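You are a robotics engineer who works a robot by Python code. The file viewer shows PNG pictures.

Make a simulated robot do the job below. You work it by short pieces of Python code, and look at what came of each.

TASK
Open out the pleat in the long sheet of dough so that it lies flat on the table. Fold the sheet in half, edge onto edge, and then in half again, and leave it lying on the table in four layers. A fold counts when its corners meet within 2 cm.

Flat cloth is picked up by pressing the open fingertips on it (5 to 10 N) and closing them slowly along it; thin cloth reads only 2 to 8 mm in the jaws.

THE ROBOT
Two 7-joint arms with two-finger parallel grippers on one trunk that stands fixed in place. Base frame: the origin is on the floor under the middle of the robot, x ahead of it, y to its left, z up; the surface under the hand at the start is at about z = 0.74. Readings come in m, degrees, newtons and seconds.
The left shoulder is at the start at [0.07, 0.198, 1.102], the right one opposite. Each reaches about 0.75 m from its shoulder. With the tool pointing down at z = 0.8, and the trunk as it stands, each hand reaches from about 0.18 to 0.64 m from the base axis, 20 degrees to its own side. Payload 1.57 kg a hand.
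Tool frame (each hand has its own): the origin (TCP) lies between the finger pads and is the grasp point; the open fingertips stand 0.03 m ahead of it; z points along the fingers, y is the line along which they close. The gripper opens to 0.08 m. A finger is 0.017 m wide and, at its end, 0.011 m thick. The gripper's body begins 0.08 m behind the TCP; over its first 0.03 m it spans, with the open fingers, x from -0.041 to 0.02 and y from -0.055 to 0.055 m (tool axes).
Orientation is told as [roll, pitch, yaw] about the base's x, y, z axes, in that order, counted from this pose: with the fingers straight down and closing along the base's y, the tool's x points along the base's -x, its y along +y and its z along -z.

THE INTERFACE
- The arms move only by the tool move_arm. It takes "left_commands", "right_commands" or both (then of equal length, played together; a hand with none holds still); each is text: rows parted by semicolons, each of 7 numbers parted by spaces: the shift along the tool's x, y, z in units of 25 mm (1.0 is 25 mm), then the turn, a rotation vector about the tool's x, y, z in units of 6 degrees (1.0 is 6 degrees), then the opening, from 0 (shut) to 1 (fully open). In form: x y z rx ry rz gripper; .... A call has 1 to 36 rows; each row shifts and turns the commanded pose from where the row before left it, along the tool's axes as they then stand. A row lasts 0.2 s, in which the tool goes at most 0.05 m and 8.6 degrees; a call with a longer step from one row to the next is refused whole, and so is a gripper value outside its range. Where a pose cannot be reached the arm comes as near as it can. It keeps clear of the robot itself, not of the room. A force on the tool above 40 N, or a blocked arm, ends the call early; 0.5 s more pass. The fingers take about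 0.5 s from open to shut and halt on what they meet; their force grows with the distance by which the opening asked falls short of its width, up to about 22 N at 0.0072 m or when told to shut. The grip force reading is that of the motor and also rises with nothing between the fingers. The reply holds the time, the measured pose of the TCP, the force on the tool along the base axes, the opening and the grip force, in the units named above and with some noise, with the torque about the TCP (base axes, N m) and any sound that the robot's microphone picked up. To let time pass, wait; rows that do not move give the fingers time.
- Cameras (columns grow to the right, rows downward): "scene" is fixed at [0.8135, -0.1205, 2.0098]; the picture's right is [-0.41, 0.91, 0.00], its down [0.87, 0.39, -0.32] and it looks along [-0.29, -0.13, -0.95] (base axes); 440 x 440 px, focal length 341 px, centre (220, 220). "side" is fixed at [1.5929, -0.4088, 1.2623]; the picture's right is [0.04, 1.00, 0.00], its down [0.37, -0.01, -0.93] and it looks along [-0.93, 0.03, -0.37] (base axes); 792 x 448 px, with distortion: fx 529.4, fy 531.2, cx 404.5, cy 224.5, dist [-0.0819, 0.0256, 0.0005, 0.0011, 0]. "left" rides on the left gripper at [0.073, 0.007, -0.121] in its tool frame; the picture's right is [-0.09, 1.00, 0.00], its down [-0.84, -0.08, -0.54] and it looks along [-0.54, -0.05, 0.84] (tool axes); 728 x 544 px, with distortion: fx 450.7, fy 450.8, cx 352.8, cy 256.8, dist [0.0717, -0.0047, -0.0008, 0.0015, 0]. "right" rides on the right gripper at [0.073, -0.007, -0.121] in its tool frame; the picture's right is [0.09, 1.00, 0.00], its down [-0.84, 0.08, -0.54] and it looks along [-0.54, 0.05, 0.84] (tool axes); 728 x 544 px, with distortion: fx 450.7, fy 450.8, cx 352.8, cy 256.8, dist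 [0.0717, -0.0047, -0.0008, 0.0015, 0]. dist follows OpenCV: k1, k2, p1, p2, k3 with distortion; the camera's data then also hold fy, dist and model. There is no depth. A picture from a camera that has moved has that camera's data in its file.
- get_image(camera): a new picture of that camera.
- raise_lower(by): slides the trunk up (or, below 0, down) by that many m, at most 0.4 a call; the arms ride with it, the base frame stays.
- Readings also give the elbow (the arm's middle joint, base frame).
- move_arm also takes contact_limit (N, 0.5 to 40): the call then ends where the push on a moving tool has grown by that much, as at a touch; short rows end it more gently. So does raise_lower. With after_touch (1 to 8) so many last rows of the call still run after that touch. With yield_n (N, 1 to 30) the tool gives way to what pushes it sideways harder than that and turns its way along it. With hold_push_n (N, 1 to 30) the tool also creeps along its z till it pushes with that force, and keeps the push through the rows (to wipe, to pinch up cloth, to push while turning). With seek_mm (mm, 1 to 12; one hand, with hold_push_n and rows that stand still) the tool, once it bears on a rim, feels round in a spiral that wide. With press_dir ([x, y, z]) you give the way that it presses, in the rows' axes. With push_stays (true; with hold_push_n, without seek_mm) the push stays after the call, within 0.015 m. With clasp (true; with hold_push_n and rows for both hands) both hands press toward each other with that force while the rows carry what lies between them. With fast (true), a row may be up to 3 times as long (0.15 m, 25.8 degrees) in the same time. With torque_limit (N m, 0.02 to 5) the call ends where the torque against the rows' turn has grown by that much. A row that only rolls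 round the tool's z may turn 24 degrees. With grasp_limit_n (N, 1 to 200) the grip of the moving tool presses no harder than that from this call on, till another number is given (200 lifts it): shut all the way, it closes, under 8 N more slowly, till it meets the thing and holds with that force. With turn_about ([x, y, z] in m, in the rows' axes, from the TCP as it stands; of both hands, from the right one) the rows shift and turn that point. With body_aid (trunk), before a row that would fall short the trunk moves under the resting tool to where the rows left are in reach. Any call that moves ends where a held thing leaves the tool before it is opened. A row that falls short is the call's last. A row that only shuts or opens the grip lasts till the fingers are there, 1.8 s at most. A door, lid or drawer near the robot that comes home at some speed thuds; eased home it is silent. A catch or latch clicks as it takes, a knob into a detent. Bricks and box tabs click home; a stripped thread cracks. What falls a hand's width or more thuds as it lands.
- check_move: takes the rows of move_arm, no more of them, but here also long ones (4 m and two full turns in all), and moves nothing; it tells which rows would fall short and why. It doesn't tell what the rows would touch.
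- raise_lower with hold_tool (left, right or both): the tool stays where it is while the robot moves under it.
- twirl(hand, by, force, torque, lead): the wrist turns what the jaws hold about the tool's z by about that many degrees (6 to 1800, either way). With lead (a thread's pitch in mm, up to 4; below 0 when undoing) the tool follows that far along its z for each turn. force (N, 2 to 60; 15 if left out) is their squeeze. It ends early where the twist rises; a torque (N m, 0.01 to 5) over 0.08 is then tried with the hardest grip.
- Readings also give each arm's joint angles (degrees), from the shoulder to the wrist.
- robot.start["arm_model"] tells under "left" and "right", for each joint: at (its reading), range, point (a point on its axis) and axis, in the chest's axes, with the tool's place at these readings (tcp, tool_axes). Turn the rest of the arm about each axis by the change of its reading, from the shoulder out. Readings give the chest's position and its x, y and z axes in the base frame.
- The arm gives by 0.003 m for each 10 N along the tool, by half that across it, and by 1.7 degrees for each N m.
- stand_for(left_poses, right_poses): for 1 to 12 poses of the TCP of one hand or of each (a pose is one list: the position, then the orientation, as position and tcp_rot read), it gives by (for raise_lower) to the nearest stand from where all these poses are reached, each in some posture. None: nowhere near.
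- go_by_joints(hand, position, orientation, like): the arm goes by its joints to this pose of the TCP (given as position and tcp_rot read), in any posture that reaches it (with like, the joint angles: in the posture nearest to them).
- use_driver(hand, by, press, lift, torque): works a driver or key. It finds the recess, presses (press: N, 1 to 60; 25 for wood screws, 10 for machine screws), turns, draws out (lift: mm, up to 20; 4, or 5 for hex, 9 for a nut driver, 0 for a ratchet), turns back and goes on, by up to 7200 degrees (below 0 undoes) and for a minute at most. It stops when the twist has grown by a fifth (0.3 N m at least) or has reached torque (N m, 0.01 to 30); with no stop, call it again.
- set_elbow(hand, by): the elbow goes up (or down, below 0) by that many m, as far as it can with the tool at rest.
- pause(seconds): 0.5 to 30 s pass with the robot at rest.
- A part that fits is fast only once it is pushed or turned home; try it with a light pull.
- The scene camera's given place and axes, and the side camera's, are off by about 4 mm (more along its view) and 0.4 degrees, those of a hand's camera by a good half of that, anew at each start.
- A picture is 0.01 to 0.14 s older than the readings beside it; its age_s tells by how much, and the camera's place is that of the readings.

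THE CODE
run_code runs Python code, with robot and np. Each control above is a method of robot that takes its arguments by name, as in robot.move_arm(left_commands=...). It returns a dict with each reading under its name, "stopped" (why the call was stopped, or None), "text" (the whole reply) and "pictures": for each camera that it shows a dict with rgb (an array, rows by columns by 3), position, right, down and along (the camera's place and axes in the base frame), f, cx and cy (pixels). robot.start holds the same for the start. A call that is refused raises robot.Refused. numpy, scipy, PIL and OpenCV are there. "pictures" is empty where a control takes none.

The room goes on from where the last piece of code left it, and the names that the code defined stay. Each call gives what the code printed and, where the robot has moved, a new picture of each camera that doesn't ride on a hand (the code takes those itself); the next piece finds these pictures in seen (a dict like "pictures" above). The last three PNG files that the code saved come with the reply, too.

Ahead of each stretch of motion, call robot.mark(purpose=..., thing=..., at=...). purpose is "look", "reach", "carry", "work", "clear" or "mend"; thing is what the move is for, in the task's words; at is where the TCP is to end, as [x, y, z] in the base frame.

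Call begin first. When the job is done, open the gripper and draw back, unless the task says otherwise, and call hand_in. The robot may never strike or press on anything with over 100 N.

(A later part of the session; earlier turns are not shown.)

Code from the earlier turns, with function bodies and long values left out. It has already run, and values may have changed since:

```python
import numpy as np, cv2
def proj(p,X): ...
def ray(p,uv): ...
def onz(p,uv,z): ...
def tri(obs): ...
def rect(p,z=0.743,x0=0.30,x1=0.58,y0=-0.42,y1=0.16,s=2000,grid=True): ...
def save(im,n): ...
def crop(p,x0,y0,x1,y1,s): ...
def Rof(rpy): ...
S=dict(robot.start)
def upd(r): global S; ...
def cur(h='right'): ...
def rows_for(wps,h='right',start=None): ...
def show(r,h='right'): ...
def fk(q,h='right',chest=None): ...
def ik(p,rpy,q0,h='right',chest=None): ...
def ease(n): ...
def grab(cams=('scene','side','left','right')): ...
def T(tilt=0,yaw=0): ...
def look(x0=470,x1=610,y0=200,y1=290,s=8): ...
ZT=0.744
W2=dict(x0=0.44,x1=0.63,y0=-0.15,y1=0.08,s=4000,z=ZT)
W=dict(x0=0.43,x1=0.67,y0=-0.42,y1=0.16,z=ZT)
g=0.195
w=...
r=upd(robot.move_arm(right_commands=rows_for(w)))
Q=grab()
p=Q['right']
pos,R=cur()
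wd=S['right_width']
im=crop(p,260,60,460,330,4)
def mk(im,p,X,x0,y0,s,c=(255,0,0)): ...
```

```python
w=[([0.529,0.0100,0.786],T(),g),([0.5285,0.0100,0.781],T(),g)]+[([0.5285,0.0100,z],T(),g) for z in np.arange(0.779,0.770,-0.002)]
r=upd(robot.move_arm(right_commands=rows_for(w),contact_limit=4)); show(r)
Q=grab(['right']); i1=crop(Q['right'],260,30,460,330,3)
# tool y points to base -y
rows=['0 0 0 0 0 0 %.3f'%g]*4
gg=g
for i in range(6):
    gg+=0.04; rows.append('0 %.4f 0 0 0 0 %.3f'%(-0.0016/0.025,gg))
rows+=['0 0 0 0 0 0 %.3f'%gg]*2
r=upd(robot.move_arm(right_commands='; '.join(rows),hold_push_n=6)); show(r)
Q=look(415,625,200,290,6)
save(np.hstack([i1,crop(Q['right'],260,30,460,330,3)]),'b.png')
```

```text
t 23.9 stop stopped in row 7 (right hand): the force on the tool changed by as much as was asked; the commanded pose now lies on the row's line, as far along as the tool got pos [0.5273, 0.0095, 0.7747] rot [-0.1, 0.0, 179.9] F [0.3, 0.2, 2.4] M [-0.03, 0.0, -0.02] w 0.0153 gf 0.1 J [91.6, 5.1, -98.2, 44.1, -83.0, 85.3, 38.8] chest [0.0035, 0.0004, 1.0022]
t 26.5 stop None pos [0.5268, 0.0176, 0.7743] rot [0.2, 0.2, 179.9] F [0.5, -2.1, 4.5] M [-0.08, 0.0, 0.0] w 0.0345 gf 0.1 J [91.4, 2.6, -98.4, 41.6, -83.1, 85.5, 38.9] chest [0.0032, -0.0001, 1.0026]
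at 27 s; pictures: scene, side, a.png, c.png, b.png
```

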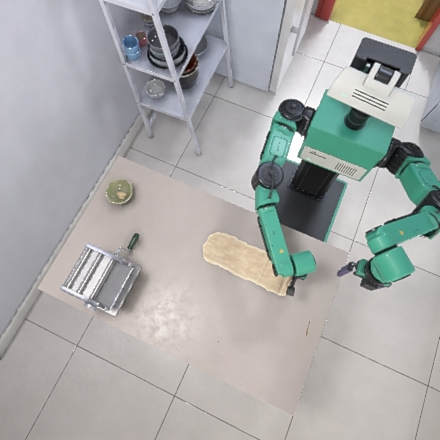

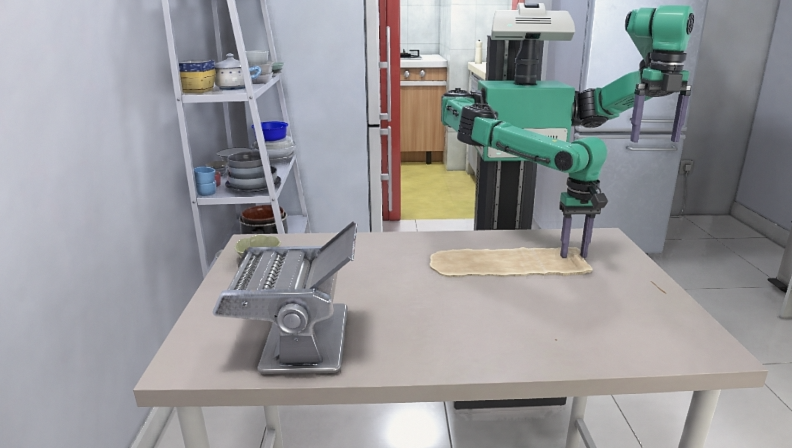

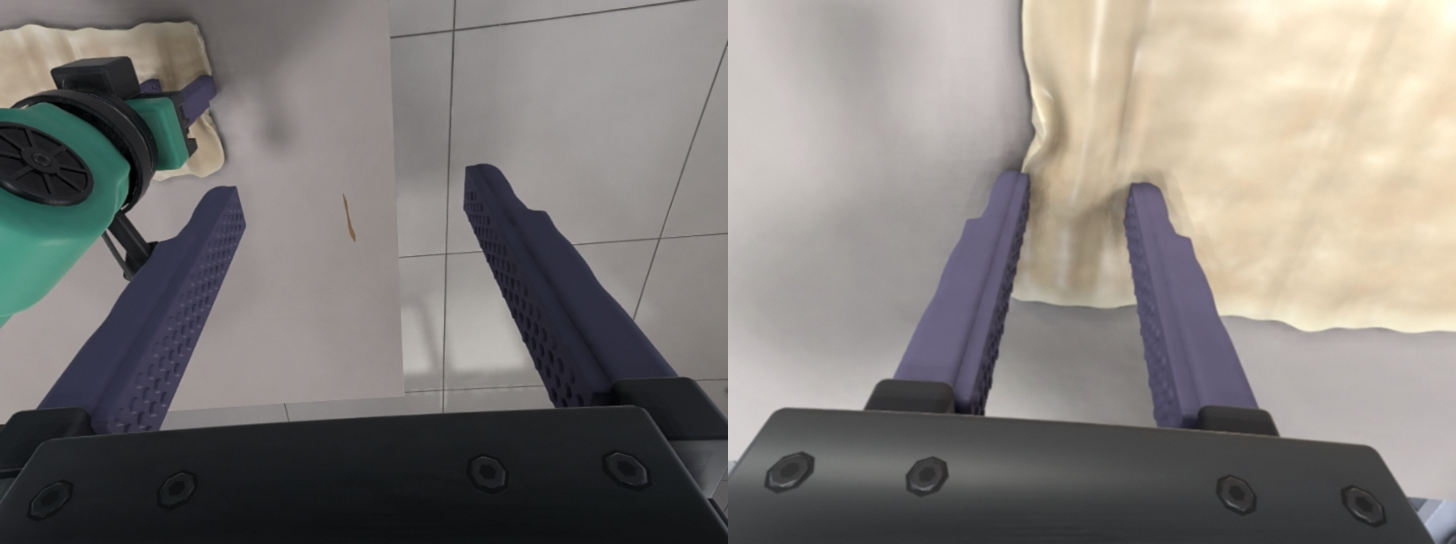

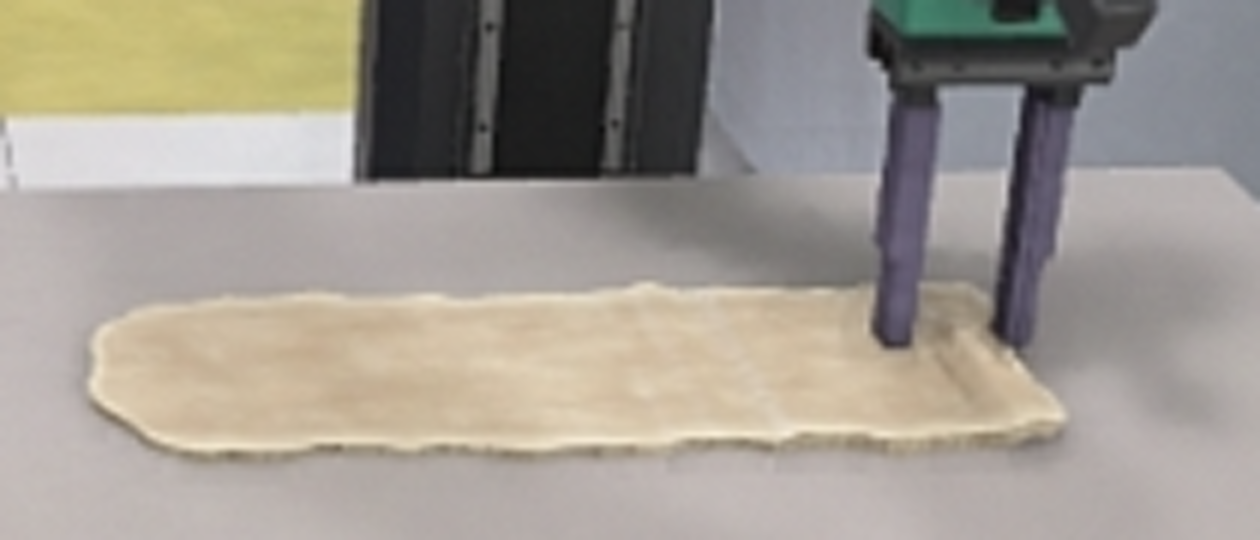

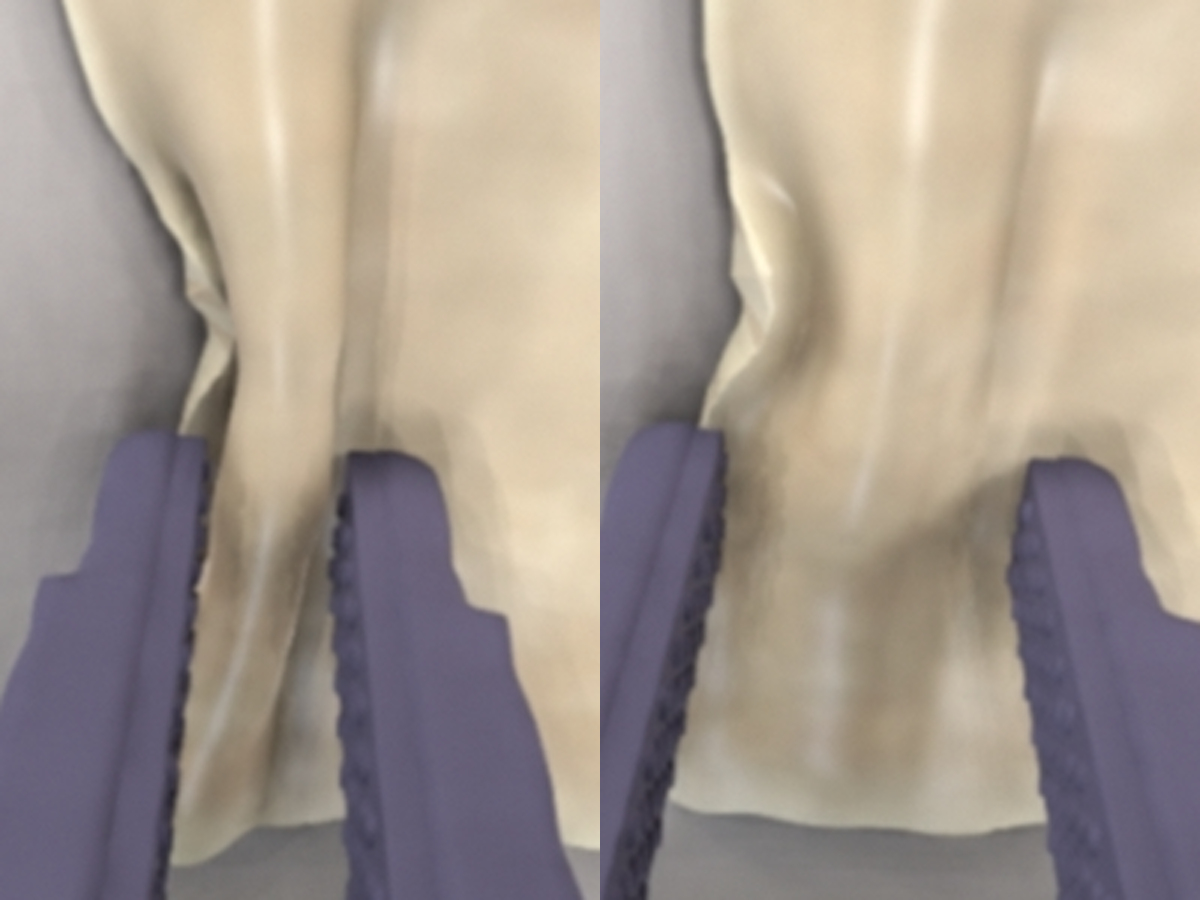

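```python
robot.mark(purpose='reach',thing='square end of the sheet of dough',at=[0.543,0.028,0.795])
w=[([0.527,0.0178,0.780],T(),gg),([0.528,0.0185,0.787],T(),gg),([0.532,0.021,0.793],T(),gg),([0.538,0.025,0.797],T(),0.385),([0.543,0.028,0.798],T(),0.34)]
r=upd(robot.move_arm(right_commands=rows_for(w))); show(r)
Q=look(415,625,200,290,6)
W2=dict(x0=0.44,x1=0.63,y0=-0.15,y1=0.08,s=4000,z=ZT)
save(np.vstack([rect(Q['left'],**W2),rect(Q['right'],**W2)]),'b.png')
```

```text
t 27.8 stop None pos [0.5437, 0.0296, 0.7974] rot [-0.2, -0.6, -179.8] F [-0.4, 0.2, -0.6] M [-0.01, 0.02, 0.03] w 0.0275 gf 0.2 J [92.6, -5.1, -97.4, 27.3, -81.6, 89.0, 31.8] chest [0.0024, 0.0008, 1.0019]
at 28 s; pictures: scene, side, a.png, c.png, b.png
```

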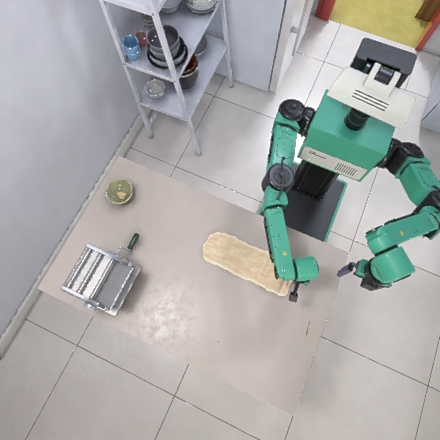

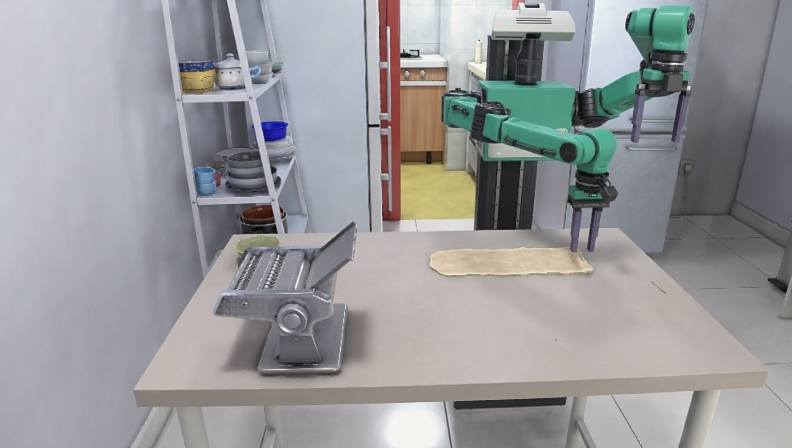

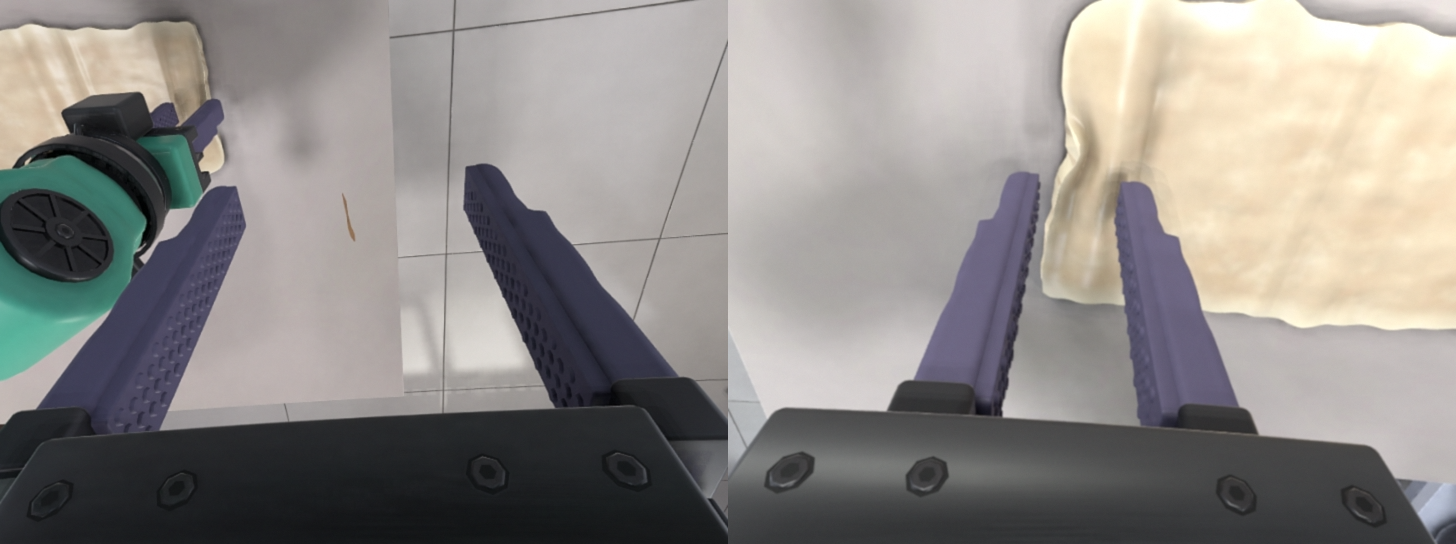

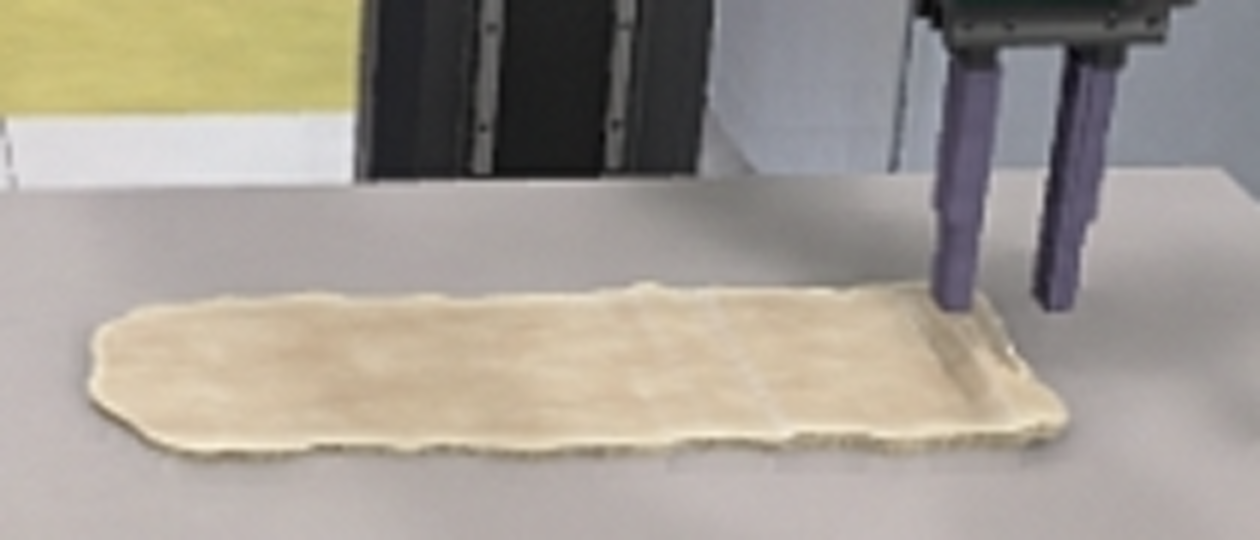

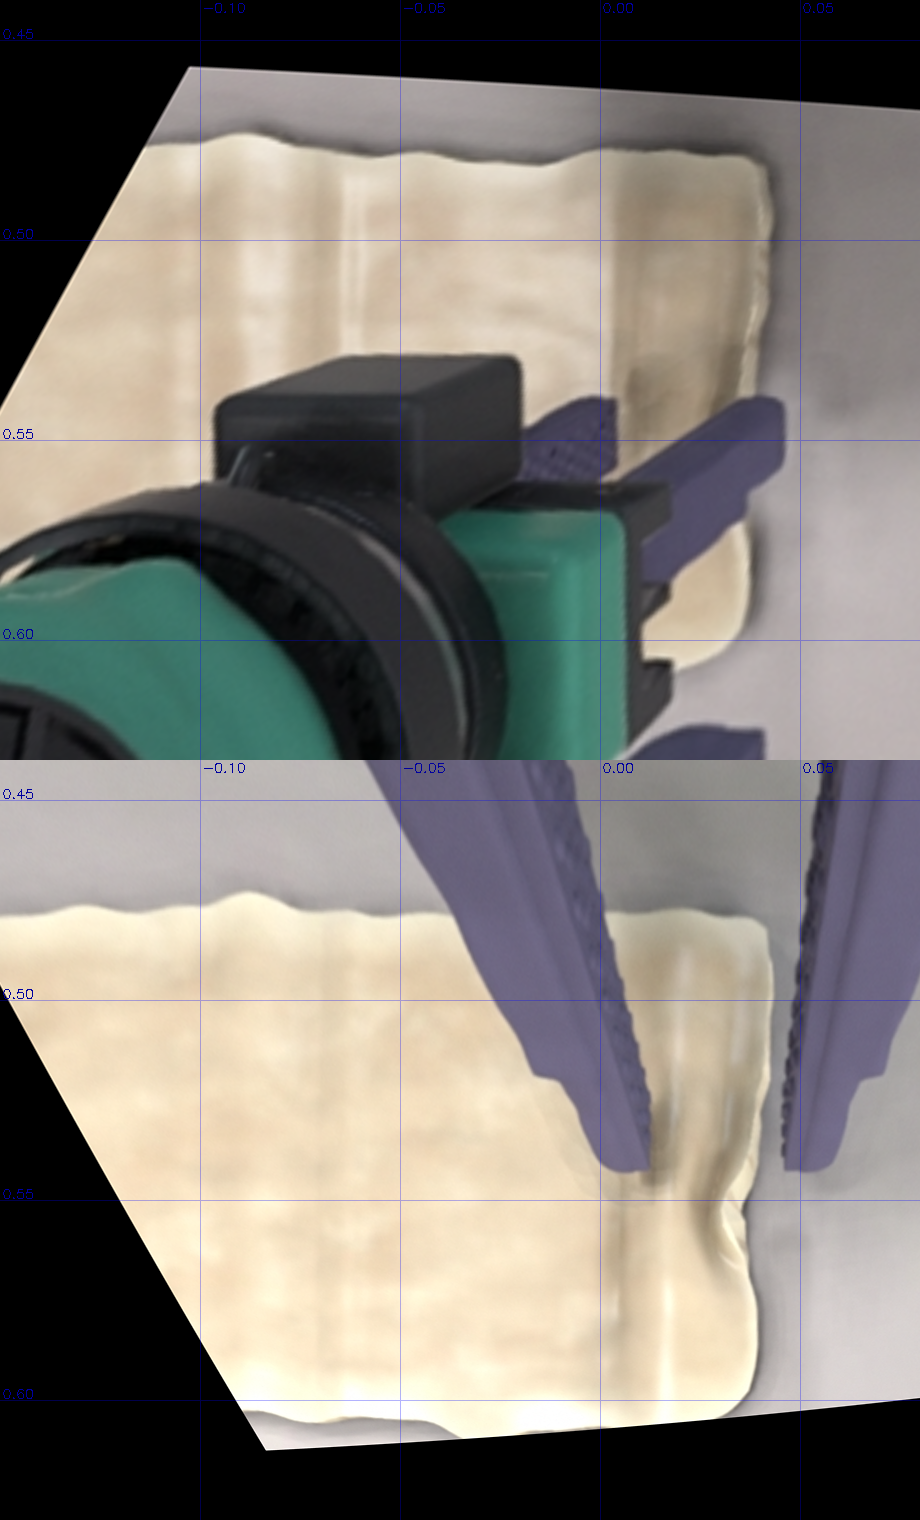

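```python
Qflat=Q
r=upd(robot.pause(seconds=1.0))
robot.mark(purpose='reach',thing='edge of the square end of the sheet of dough',at=[0.549,0.034,0.775])
g=0.225
w=[([0.546,0.032,0.793],T(),0.28),([0.548,0.0335,0.788],T(),g),([0.549,0.034,0.783],T(),g)]+[([0.549,0.034,z],T(),g) for z in np.arange(0.780,0.769,-0.002)]
r=upd(robot.move_arm(right_commands=rows_for(w),contact_limit=3.5)); show(r)
Q=look(540,620,220,290,12)
save(crop(Q['right'],260,30,460,330,3),'b.png')
```

```text
t 31.1 stop stopped in row 9 (right hand): the force on the tool changed by as much as was asked; the commanded pose now lies on the row's line, as far along as the tool got pos [0.5489, 0.0351, 0.7747] rot [0.1, 0.2, -179.8] F [0.7, 0.4, 1.7] M [-0.02, 0.0, -0.01] w 0.0175 gf 0.1 J [89.9, -9.2, -98.4, 20.3, -82.4, 86.8, 29.2] chest [0.0021, 0.0005, 1.0019]
at 31 s; pictures: scene, side, a.png, c.png, b.png
```

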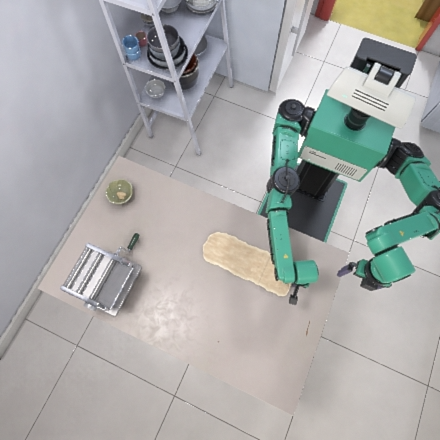

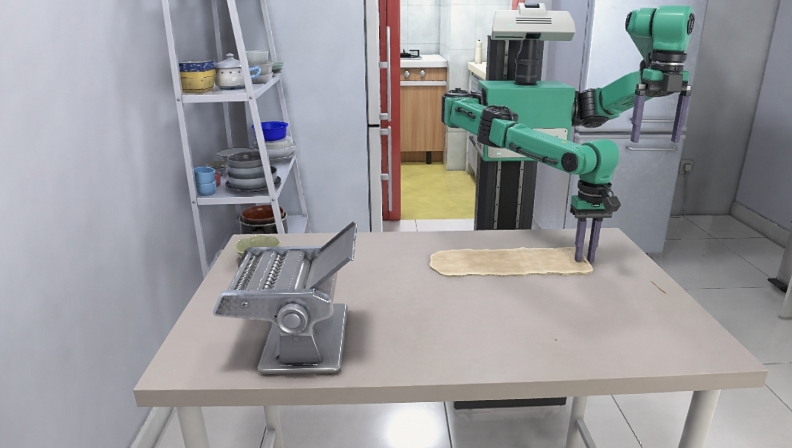

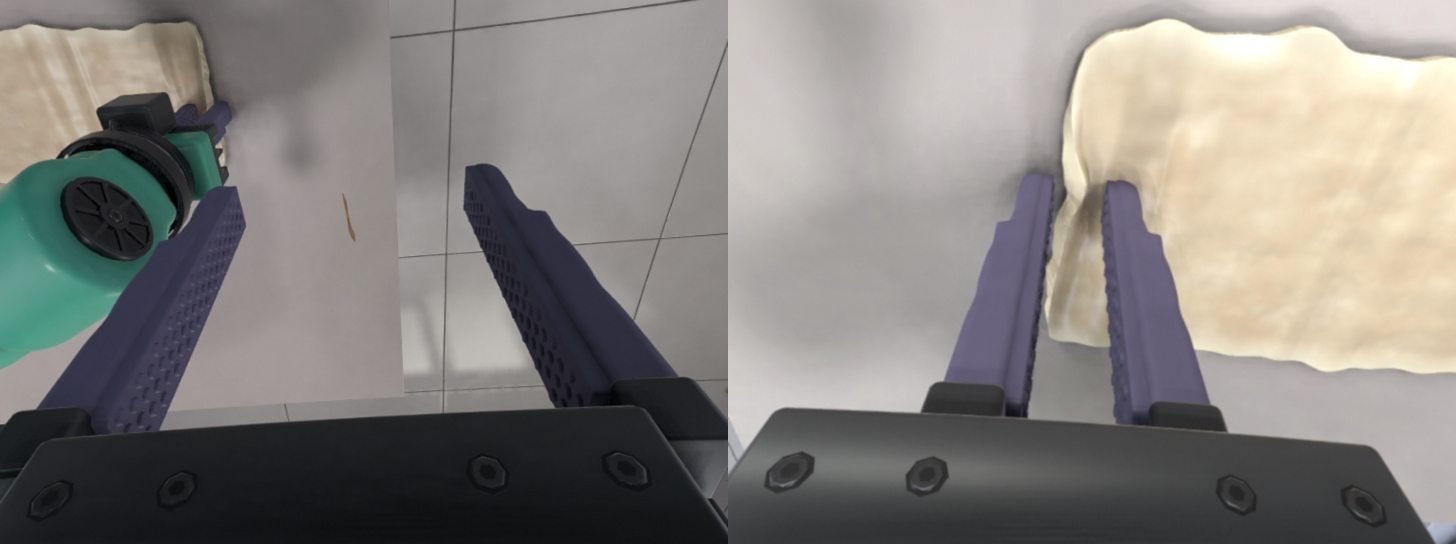

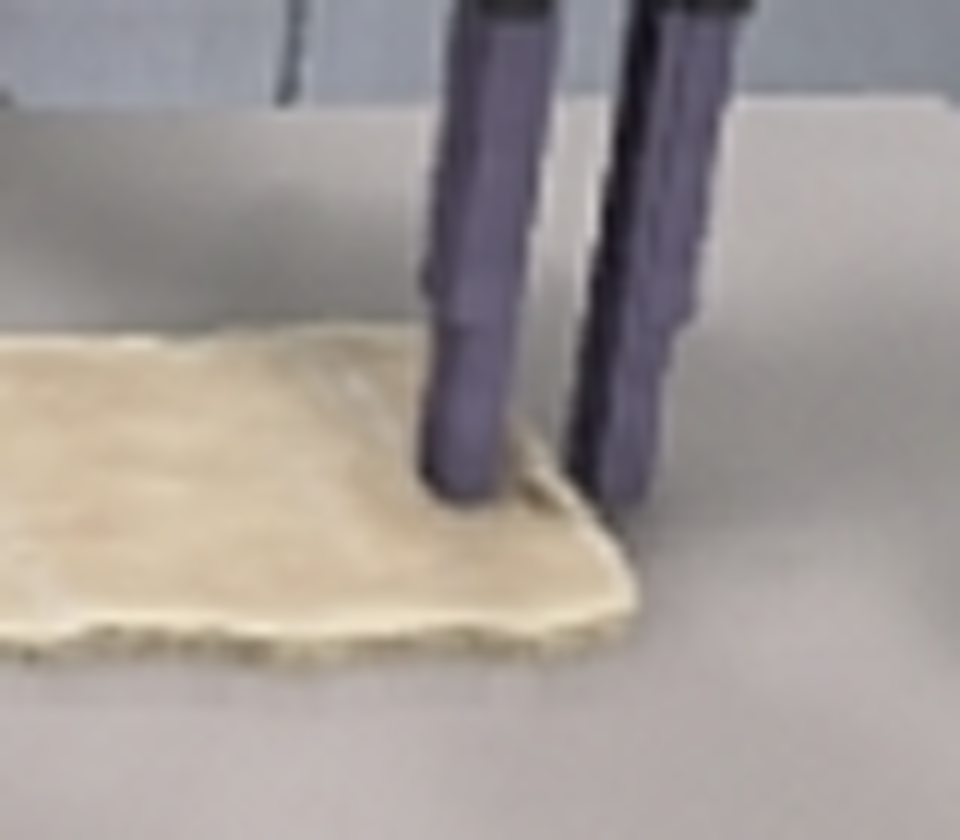

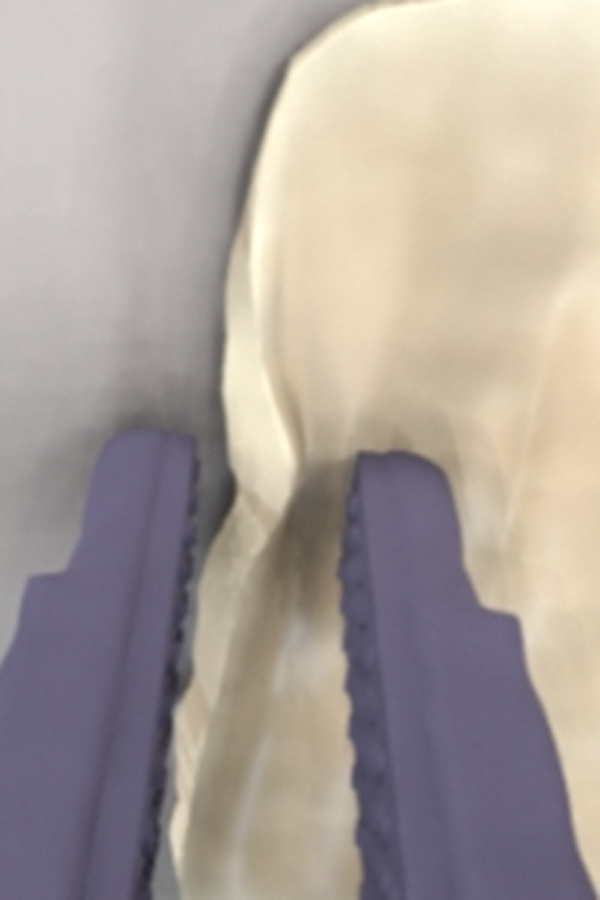

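```python
rows=['0 0 0 0 0 0 %.3f'%g]*2
for gg in [0.18,0.135,0.09,0.045]:
    rows.append('0 %.4f 0 0 0 0 %.3f'%(0.0016/0.025,gg))
rows+=['0 0 0 0 0 0 0']*3
r=upd(robot.move_arm(right_commands='; '.join(rows),hold_push_n=5,grasp_limit_n=12)); show(r)
Q=look(540,620,220,290,12)
save(crop(Q['right'],260,30,460,330,3),'b.png')
```

```text
t 33.0 stop None pos [0.5498, 0.0293, 0.7743] rot [-0.3, 0.3, -179.9] F [0.1, 0.7, 5.5] M [0.02, -0.02, 0.04] w 0.0035 gf 10.6 J [90.1, -6.5, -98.2, 24.3, -82.5, 86.3, 30.4] chest [0.0026, -0.0001, 1.0024]
at 33 s; pictures: scene, side, a.png, c.png, b.png
```

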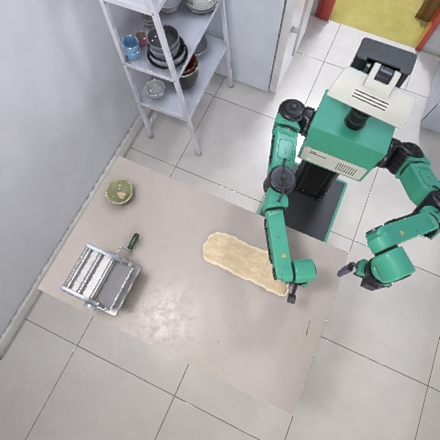

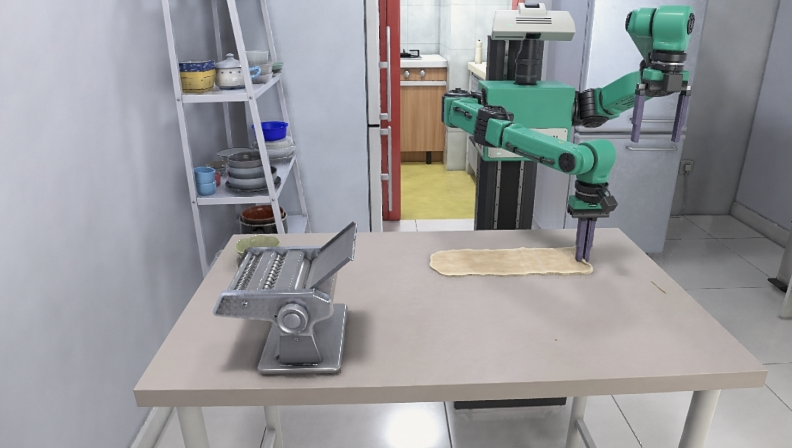

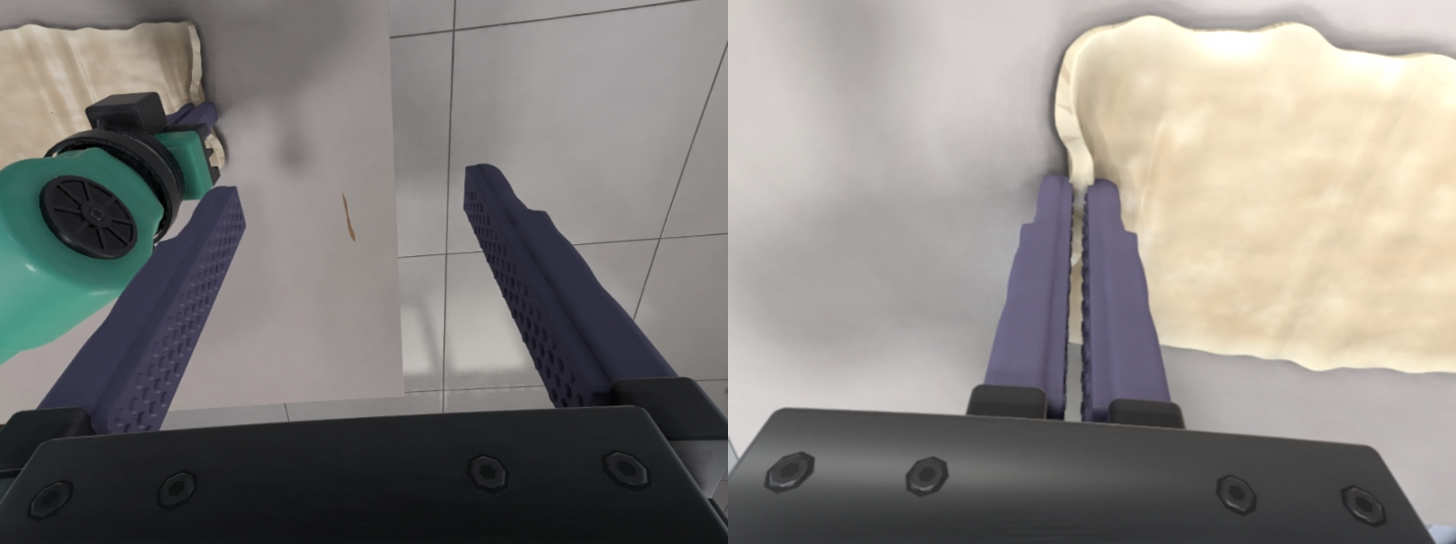

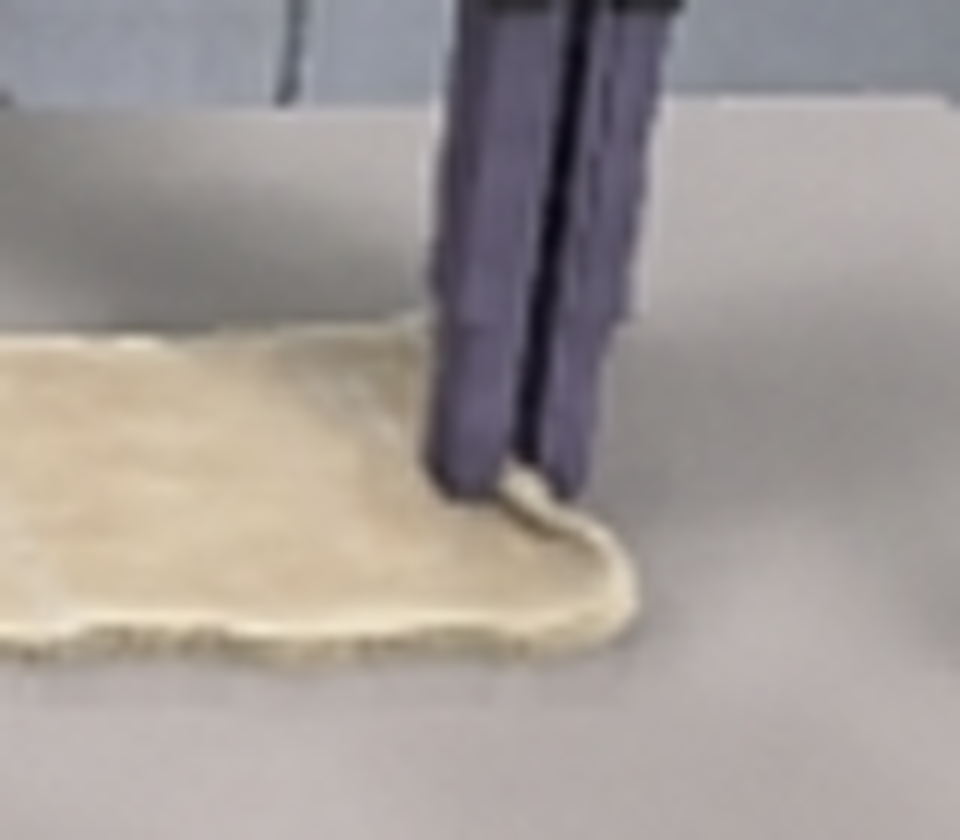

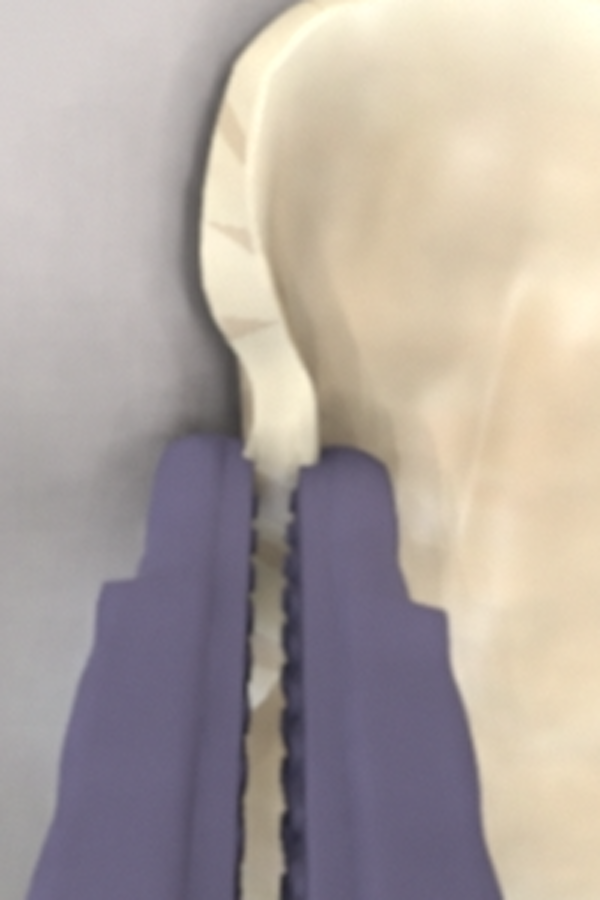

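```python
def tip2tcp(tip,tilt): 
    return np.array(tip)-0.03*Rof(T(tilt))[:,2]
def tipnow():
    p,R=cur(); return p+0.03*R[:,2]
t0=tipnow(); print(t0)
yE=-0.296; zE=0.755
def path1(s):
    y=t0[1]+(yE-t0[1])*s
    z=t0[2]+(zE-t0[2])*s+0.133*np.sin(np.pi*s)
    x=t0[0]+(0.546-t0[0])*s
    return [x,y,z], 32*s**1.2
n=30; tt=np.arange(1,n+1)/n
ss=0.93*(0.35*tt+0.65*(0.5-0.5*np.cos(np.pi*tt)))
w=[]
for s in ss:
    tp,tl=path1(s); w.append((tip2tcp(tp,tl),T(tl),0))
tp,tl=path1(1.0); wend=(tip2tcp(tp,tl),T(tl),0); print(w[-1],wend)
c=robot.check_move(right_commands=rows_for(w+[wend]))['text']; print(c)
if 'every row' in c:
    robot.mark(purpose='work',thing='first fold of the sheet of dough',at=[float(v) for v in wend[0]])
    r=upd(robot.move_arm(right_commands=rows_for(w))); show(r); print(tipnow())
    Q=look(400,580,190,290,7)
```

```text
[0.55   0.0295 0.7443]
(array([ 0.5463, -0.2879,  0.8094]), [np.float64(-29.331178749709075), 0, -180], 0) (array([ 0.546 , -0.3119,  0.7804]), [-32.0, 0, -180], 0)
every row is in reach
t 40.0 stop None pos [0.5443, -0.2912, 0.8086] rot [-29.3, 0.0, -179.9] F [-0.6, 0.7, -0.6] M [-0.07, 0.0, -0.01] w 0.0033 gf 10.5 J [83.0, 48.5, -83.5, 39.3, -65.1, 92.0, -9.7] chest [0.003, -0.0009, 1.0025]
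[ 0.5443 -0.2765  0.7824]
at 40 s; pictures: scene, side, a.png, c.png
```

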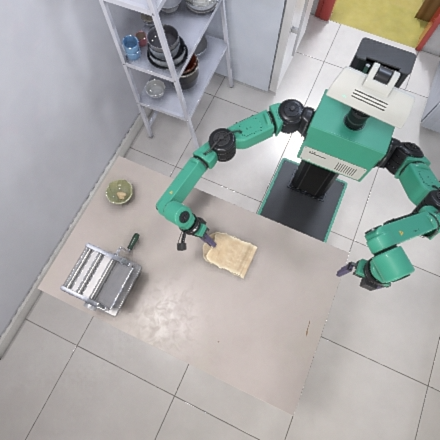

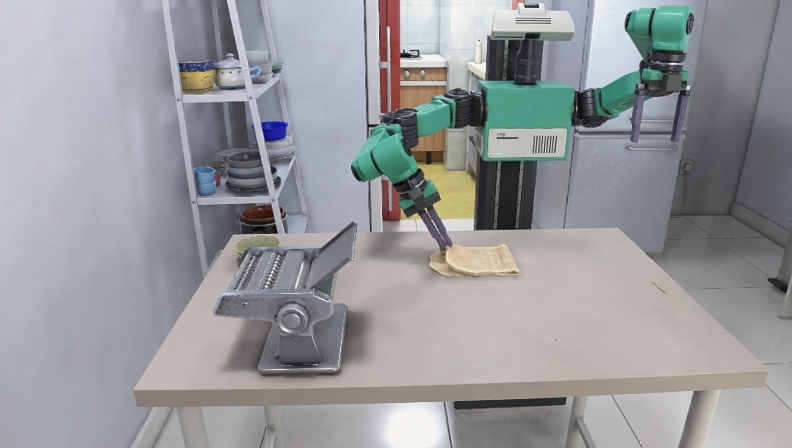

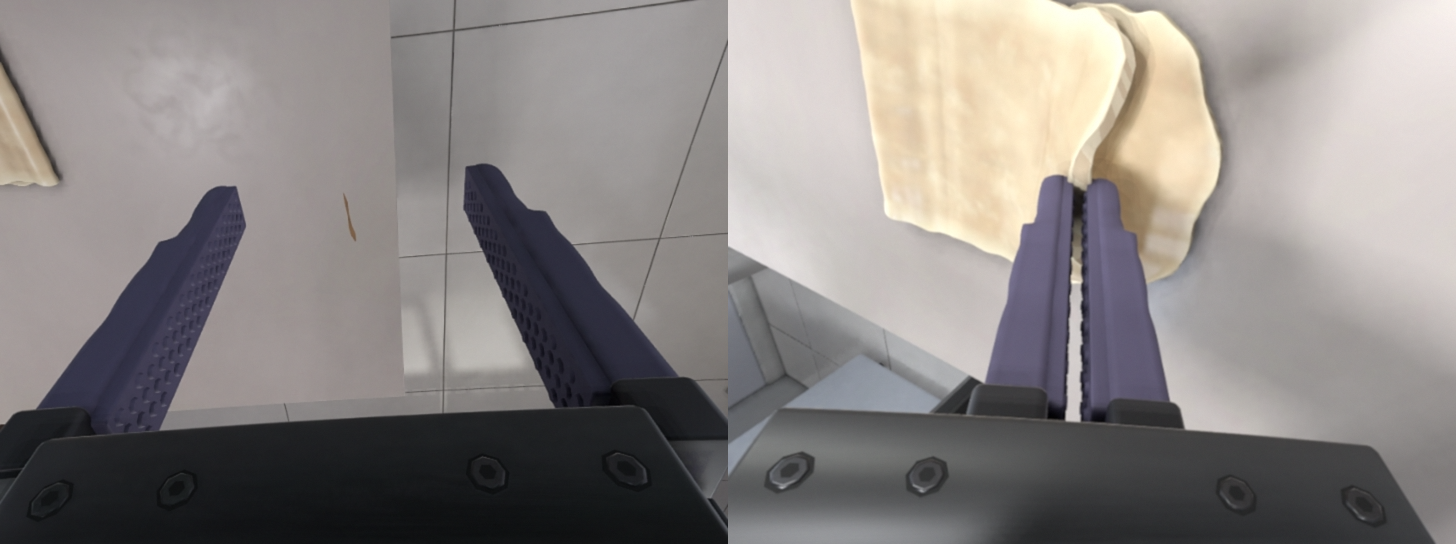

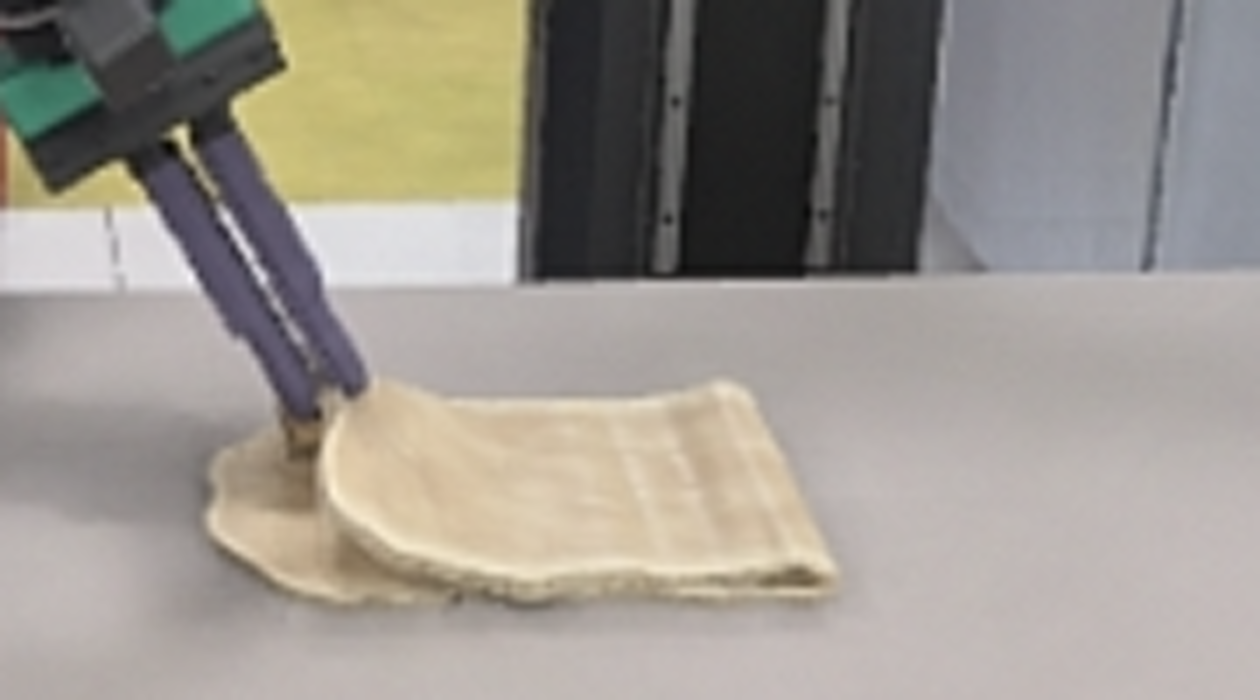

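```python
W3=dict(x0=0.44,x1=0.63,y0=-0.35,y1=-0.10,s=3200,z=ZT)
save(np.vstack([np.hstack([rect(Q['scene'],**W3),rect(Q['side'],**W3)]),np.hstack([rect(Q['right'],**W3),rect(Qflat['scene'],**W3)])]),'b.png')
```

```text
at 40 s; pictures: b.png
```

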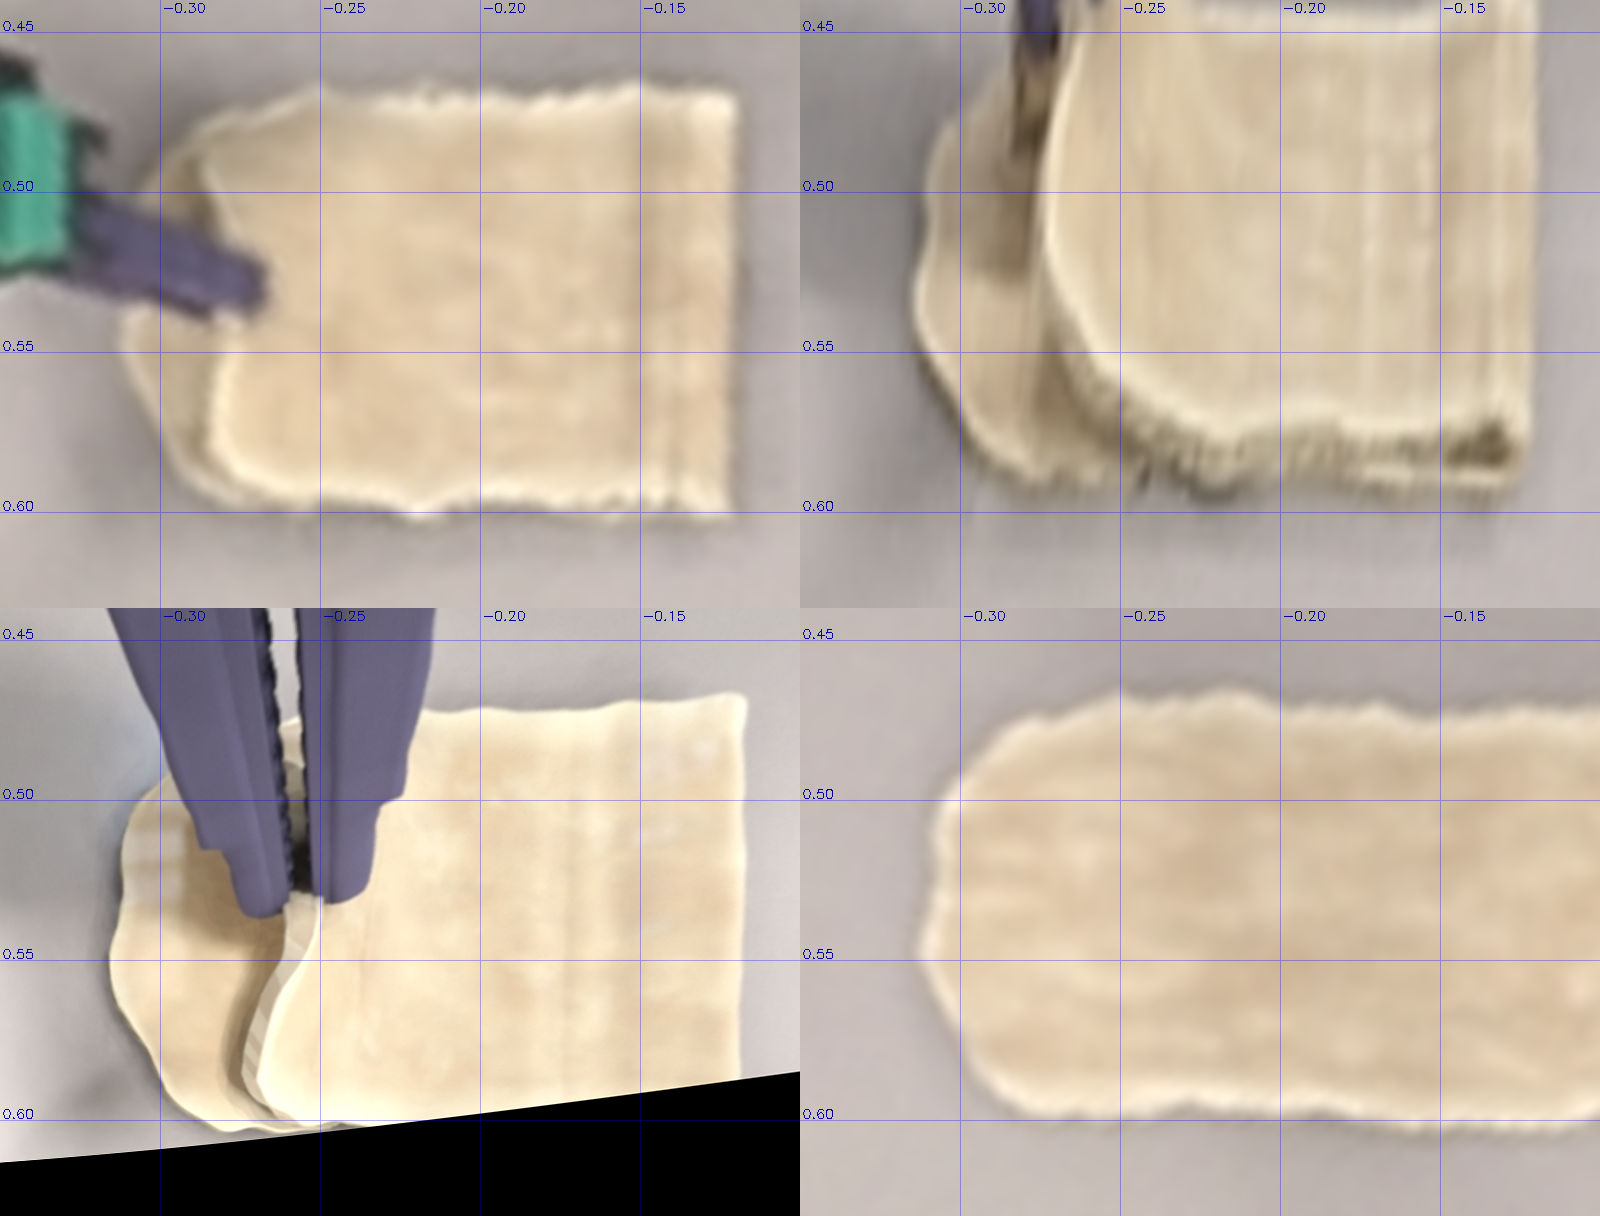

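```python
pts=[(-0.281,0.777,30),(-0.286,0.771,31),(-0.290,0.765,31.5),(-0.293,0.760,32),(-0.295,0.756,32),(-0.2955,0.754,32)]
w=[(tip2tcp([0.5445,y,z],tl),T(tl),0) for y,z,tl in pts]
r=upd(robot.move_arm(right_commands=rows_for(w),contact_limit=4)); show(r); print(tipnow())
Q=look(400,580,190,290,7)
save(np.hstack([rect(Q['scene'],**W3),rect(Q['right'],**W3)]),'b.png')
```

```text
t 42.1 stop None pos [0.5441, -0.3102, 0.7803] rot [-32.1, 0.0, 179.7] F [-0.1, 0.6, 0.2] M [0.01, -0.01, 0.01] w 0.0033 gf 10.1 J [78.9, 45.8, -82.9, 29.1, -62.4, 92.4, -18.0] chest [0.0029, -0.0009, 1.0026]
[ 0.5442 -0.2943  0.7549]
at 42 s; pictures: scene, side, a.png, c.png, b.png
```

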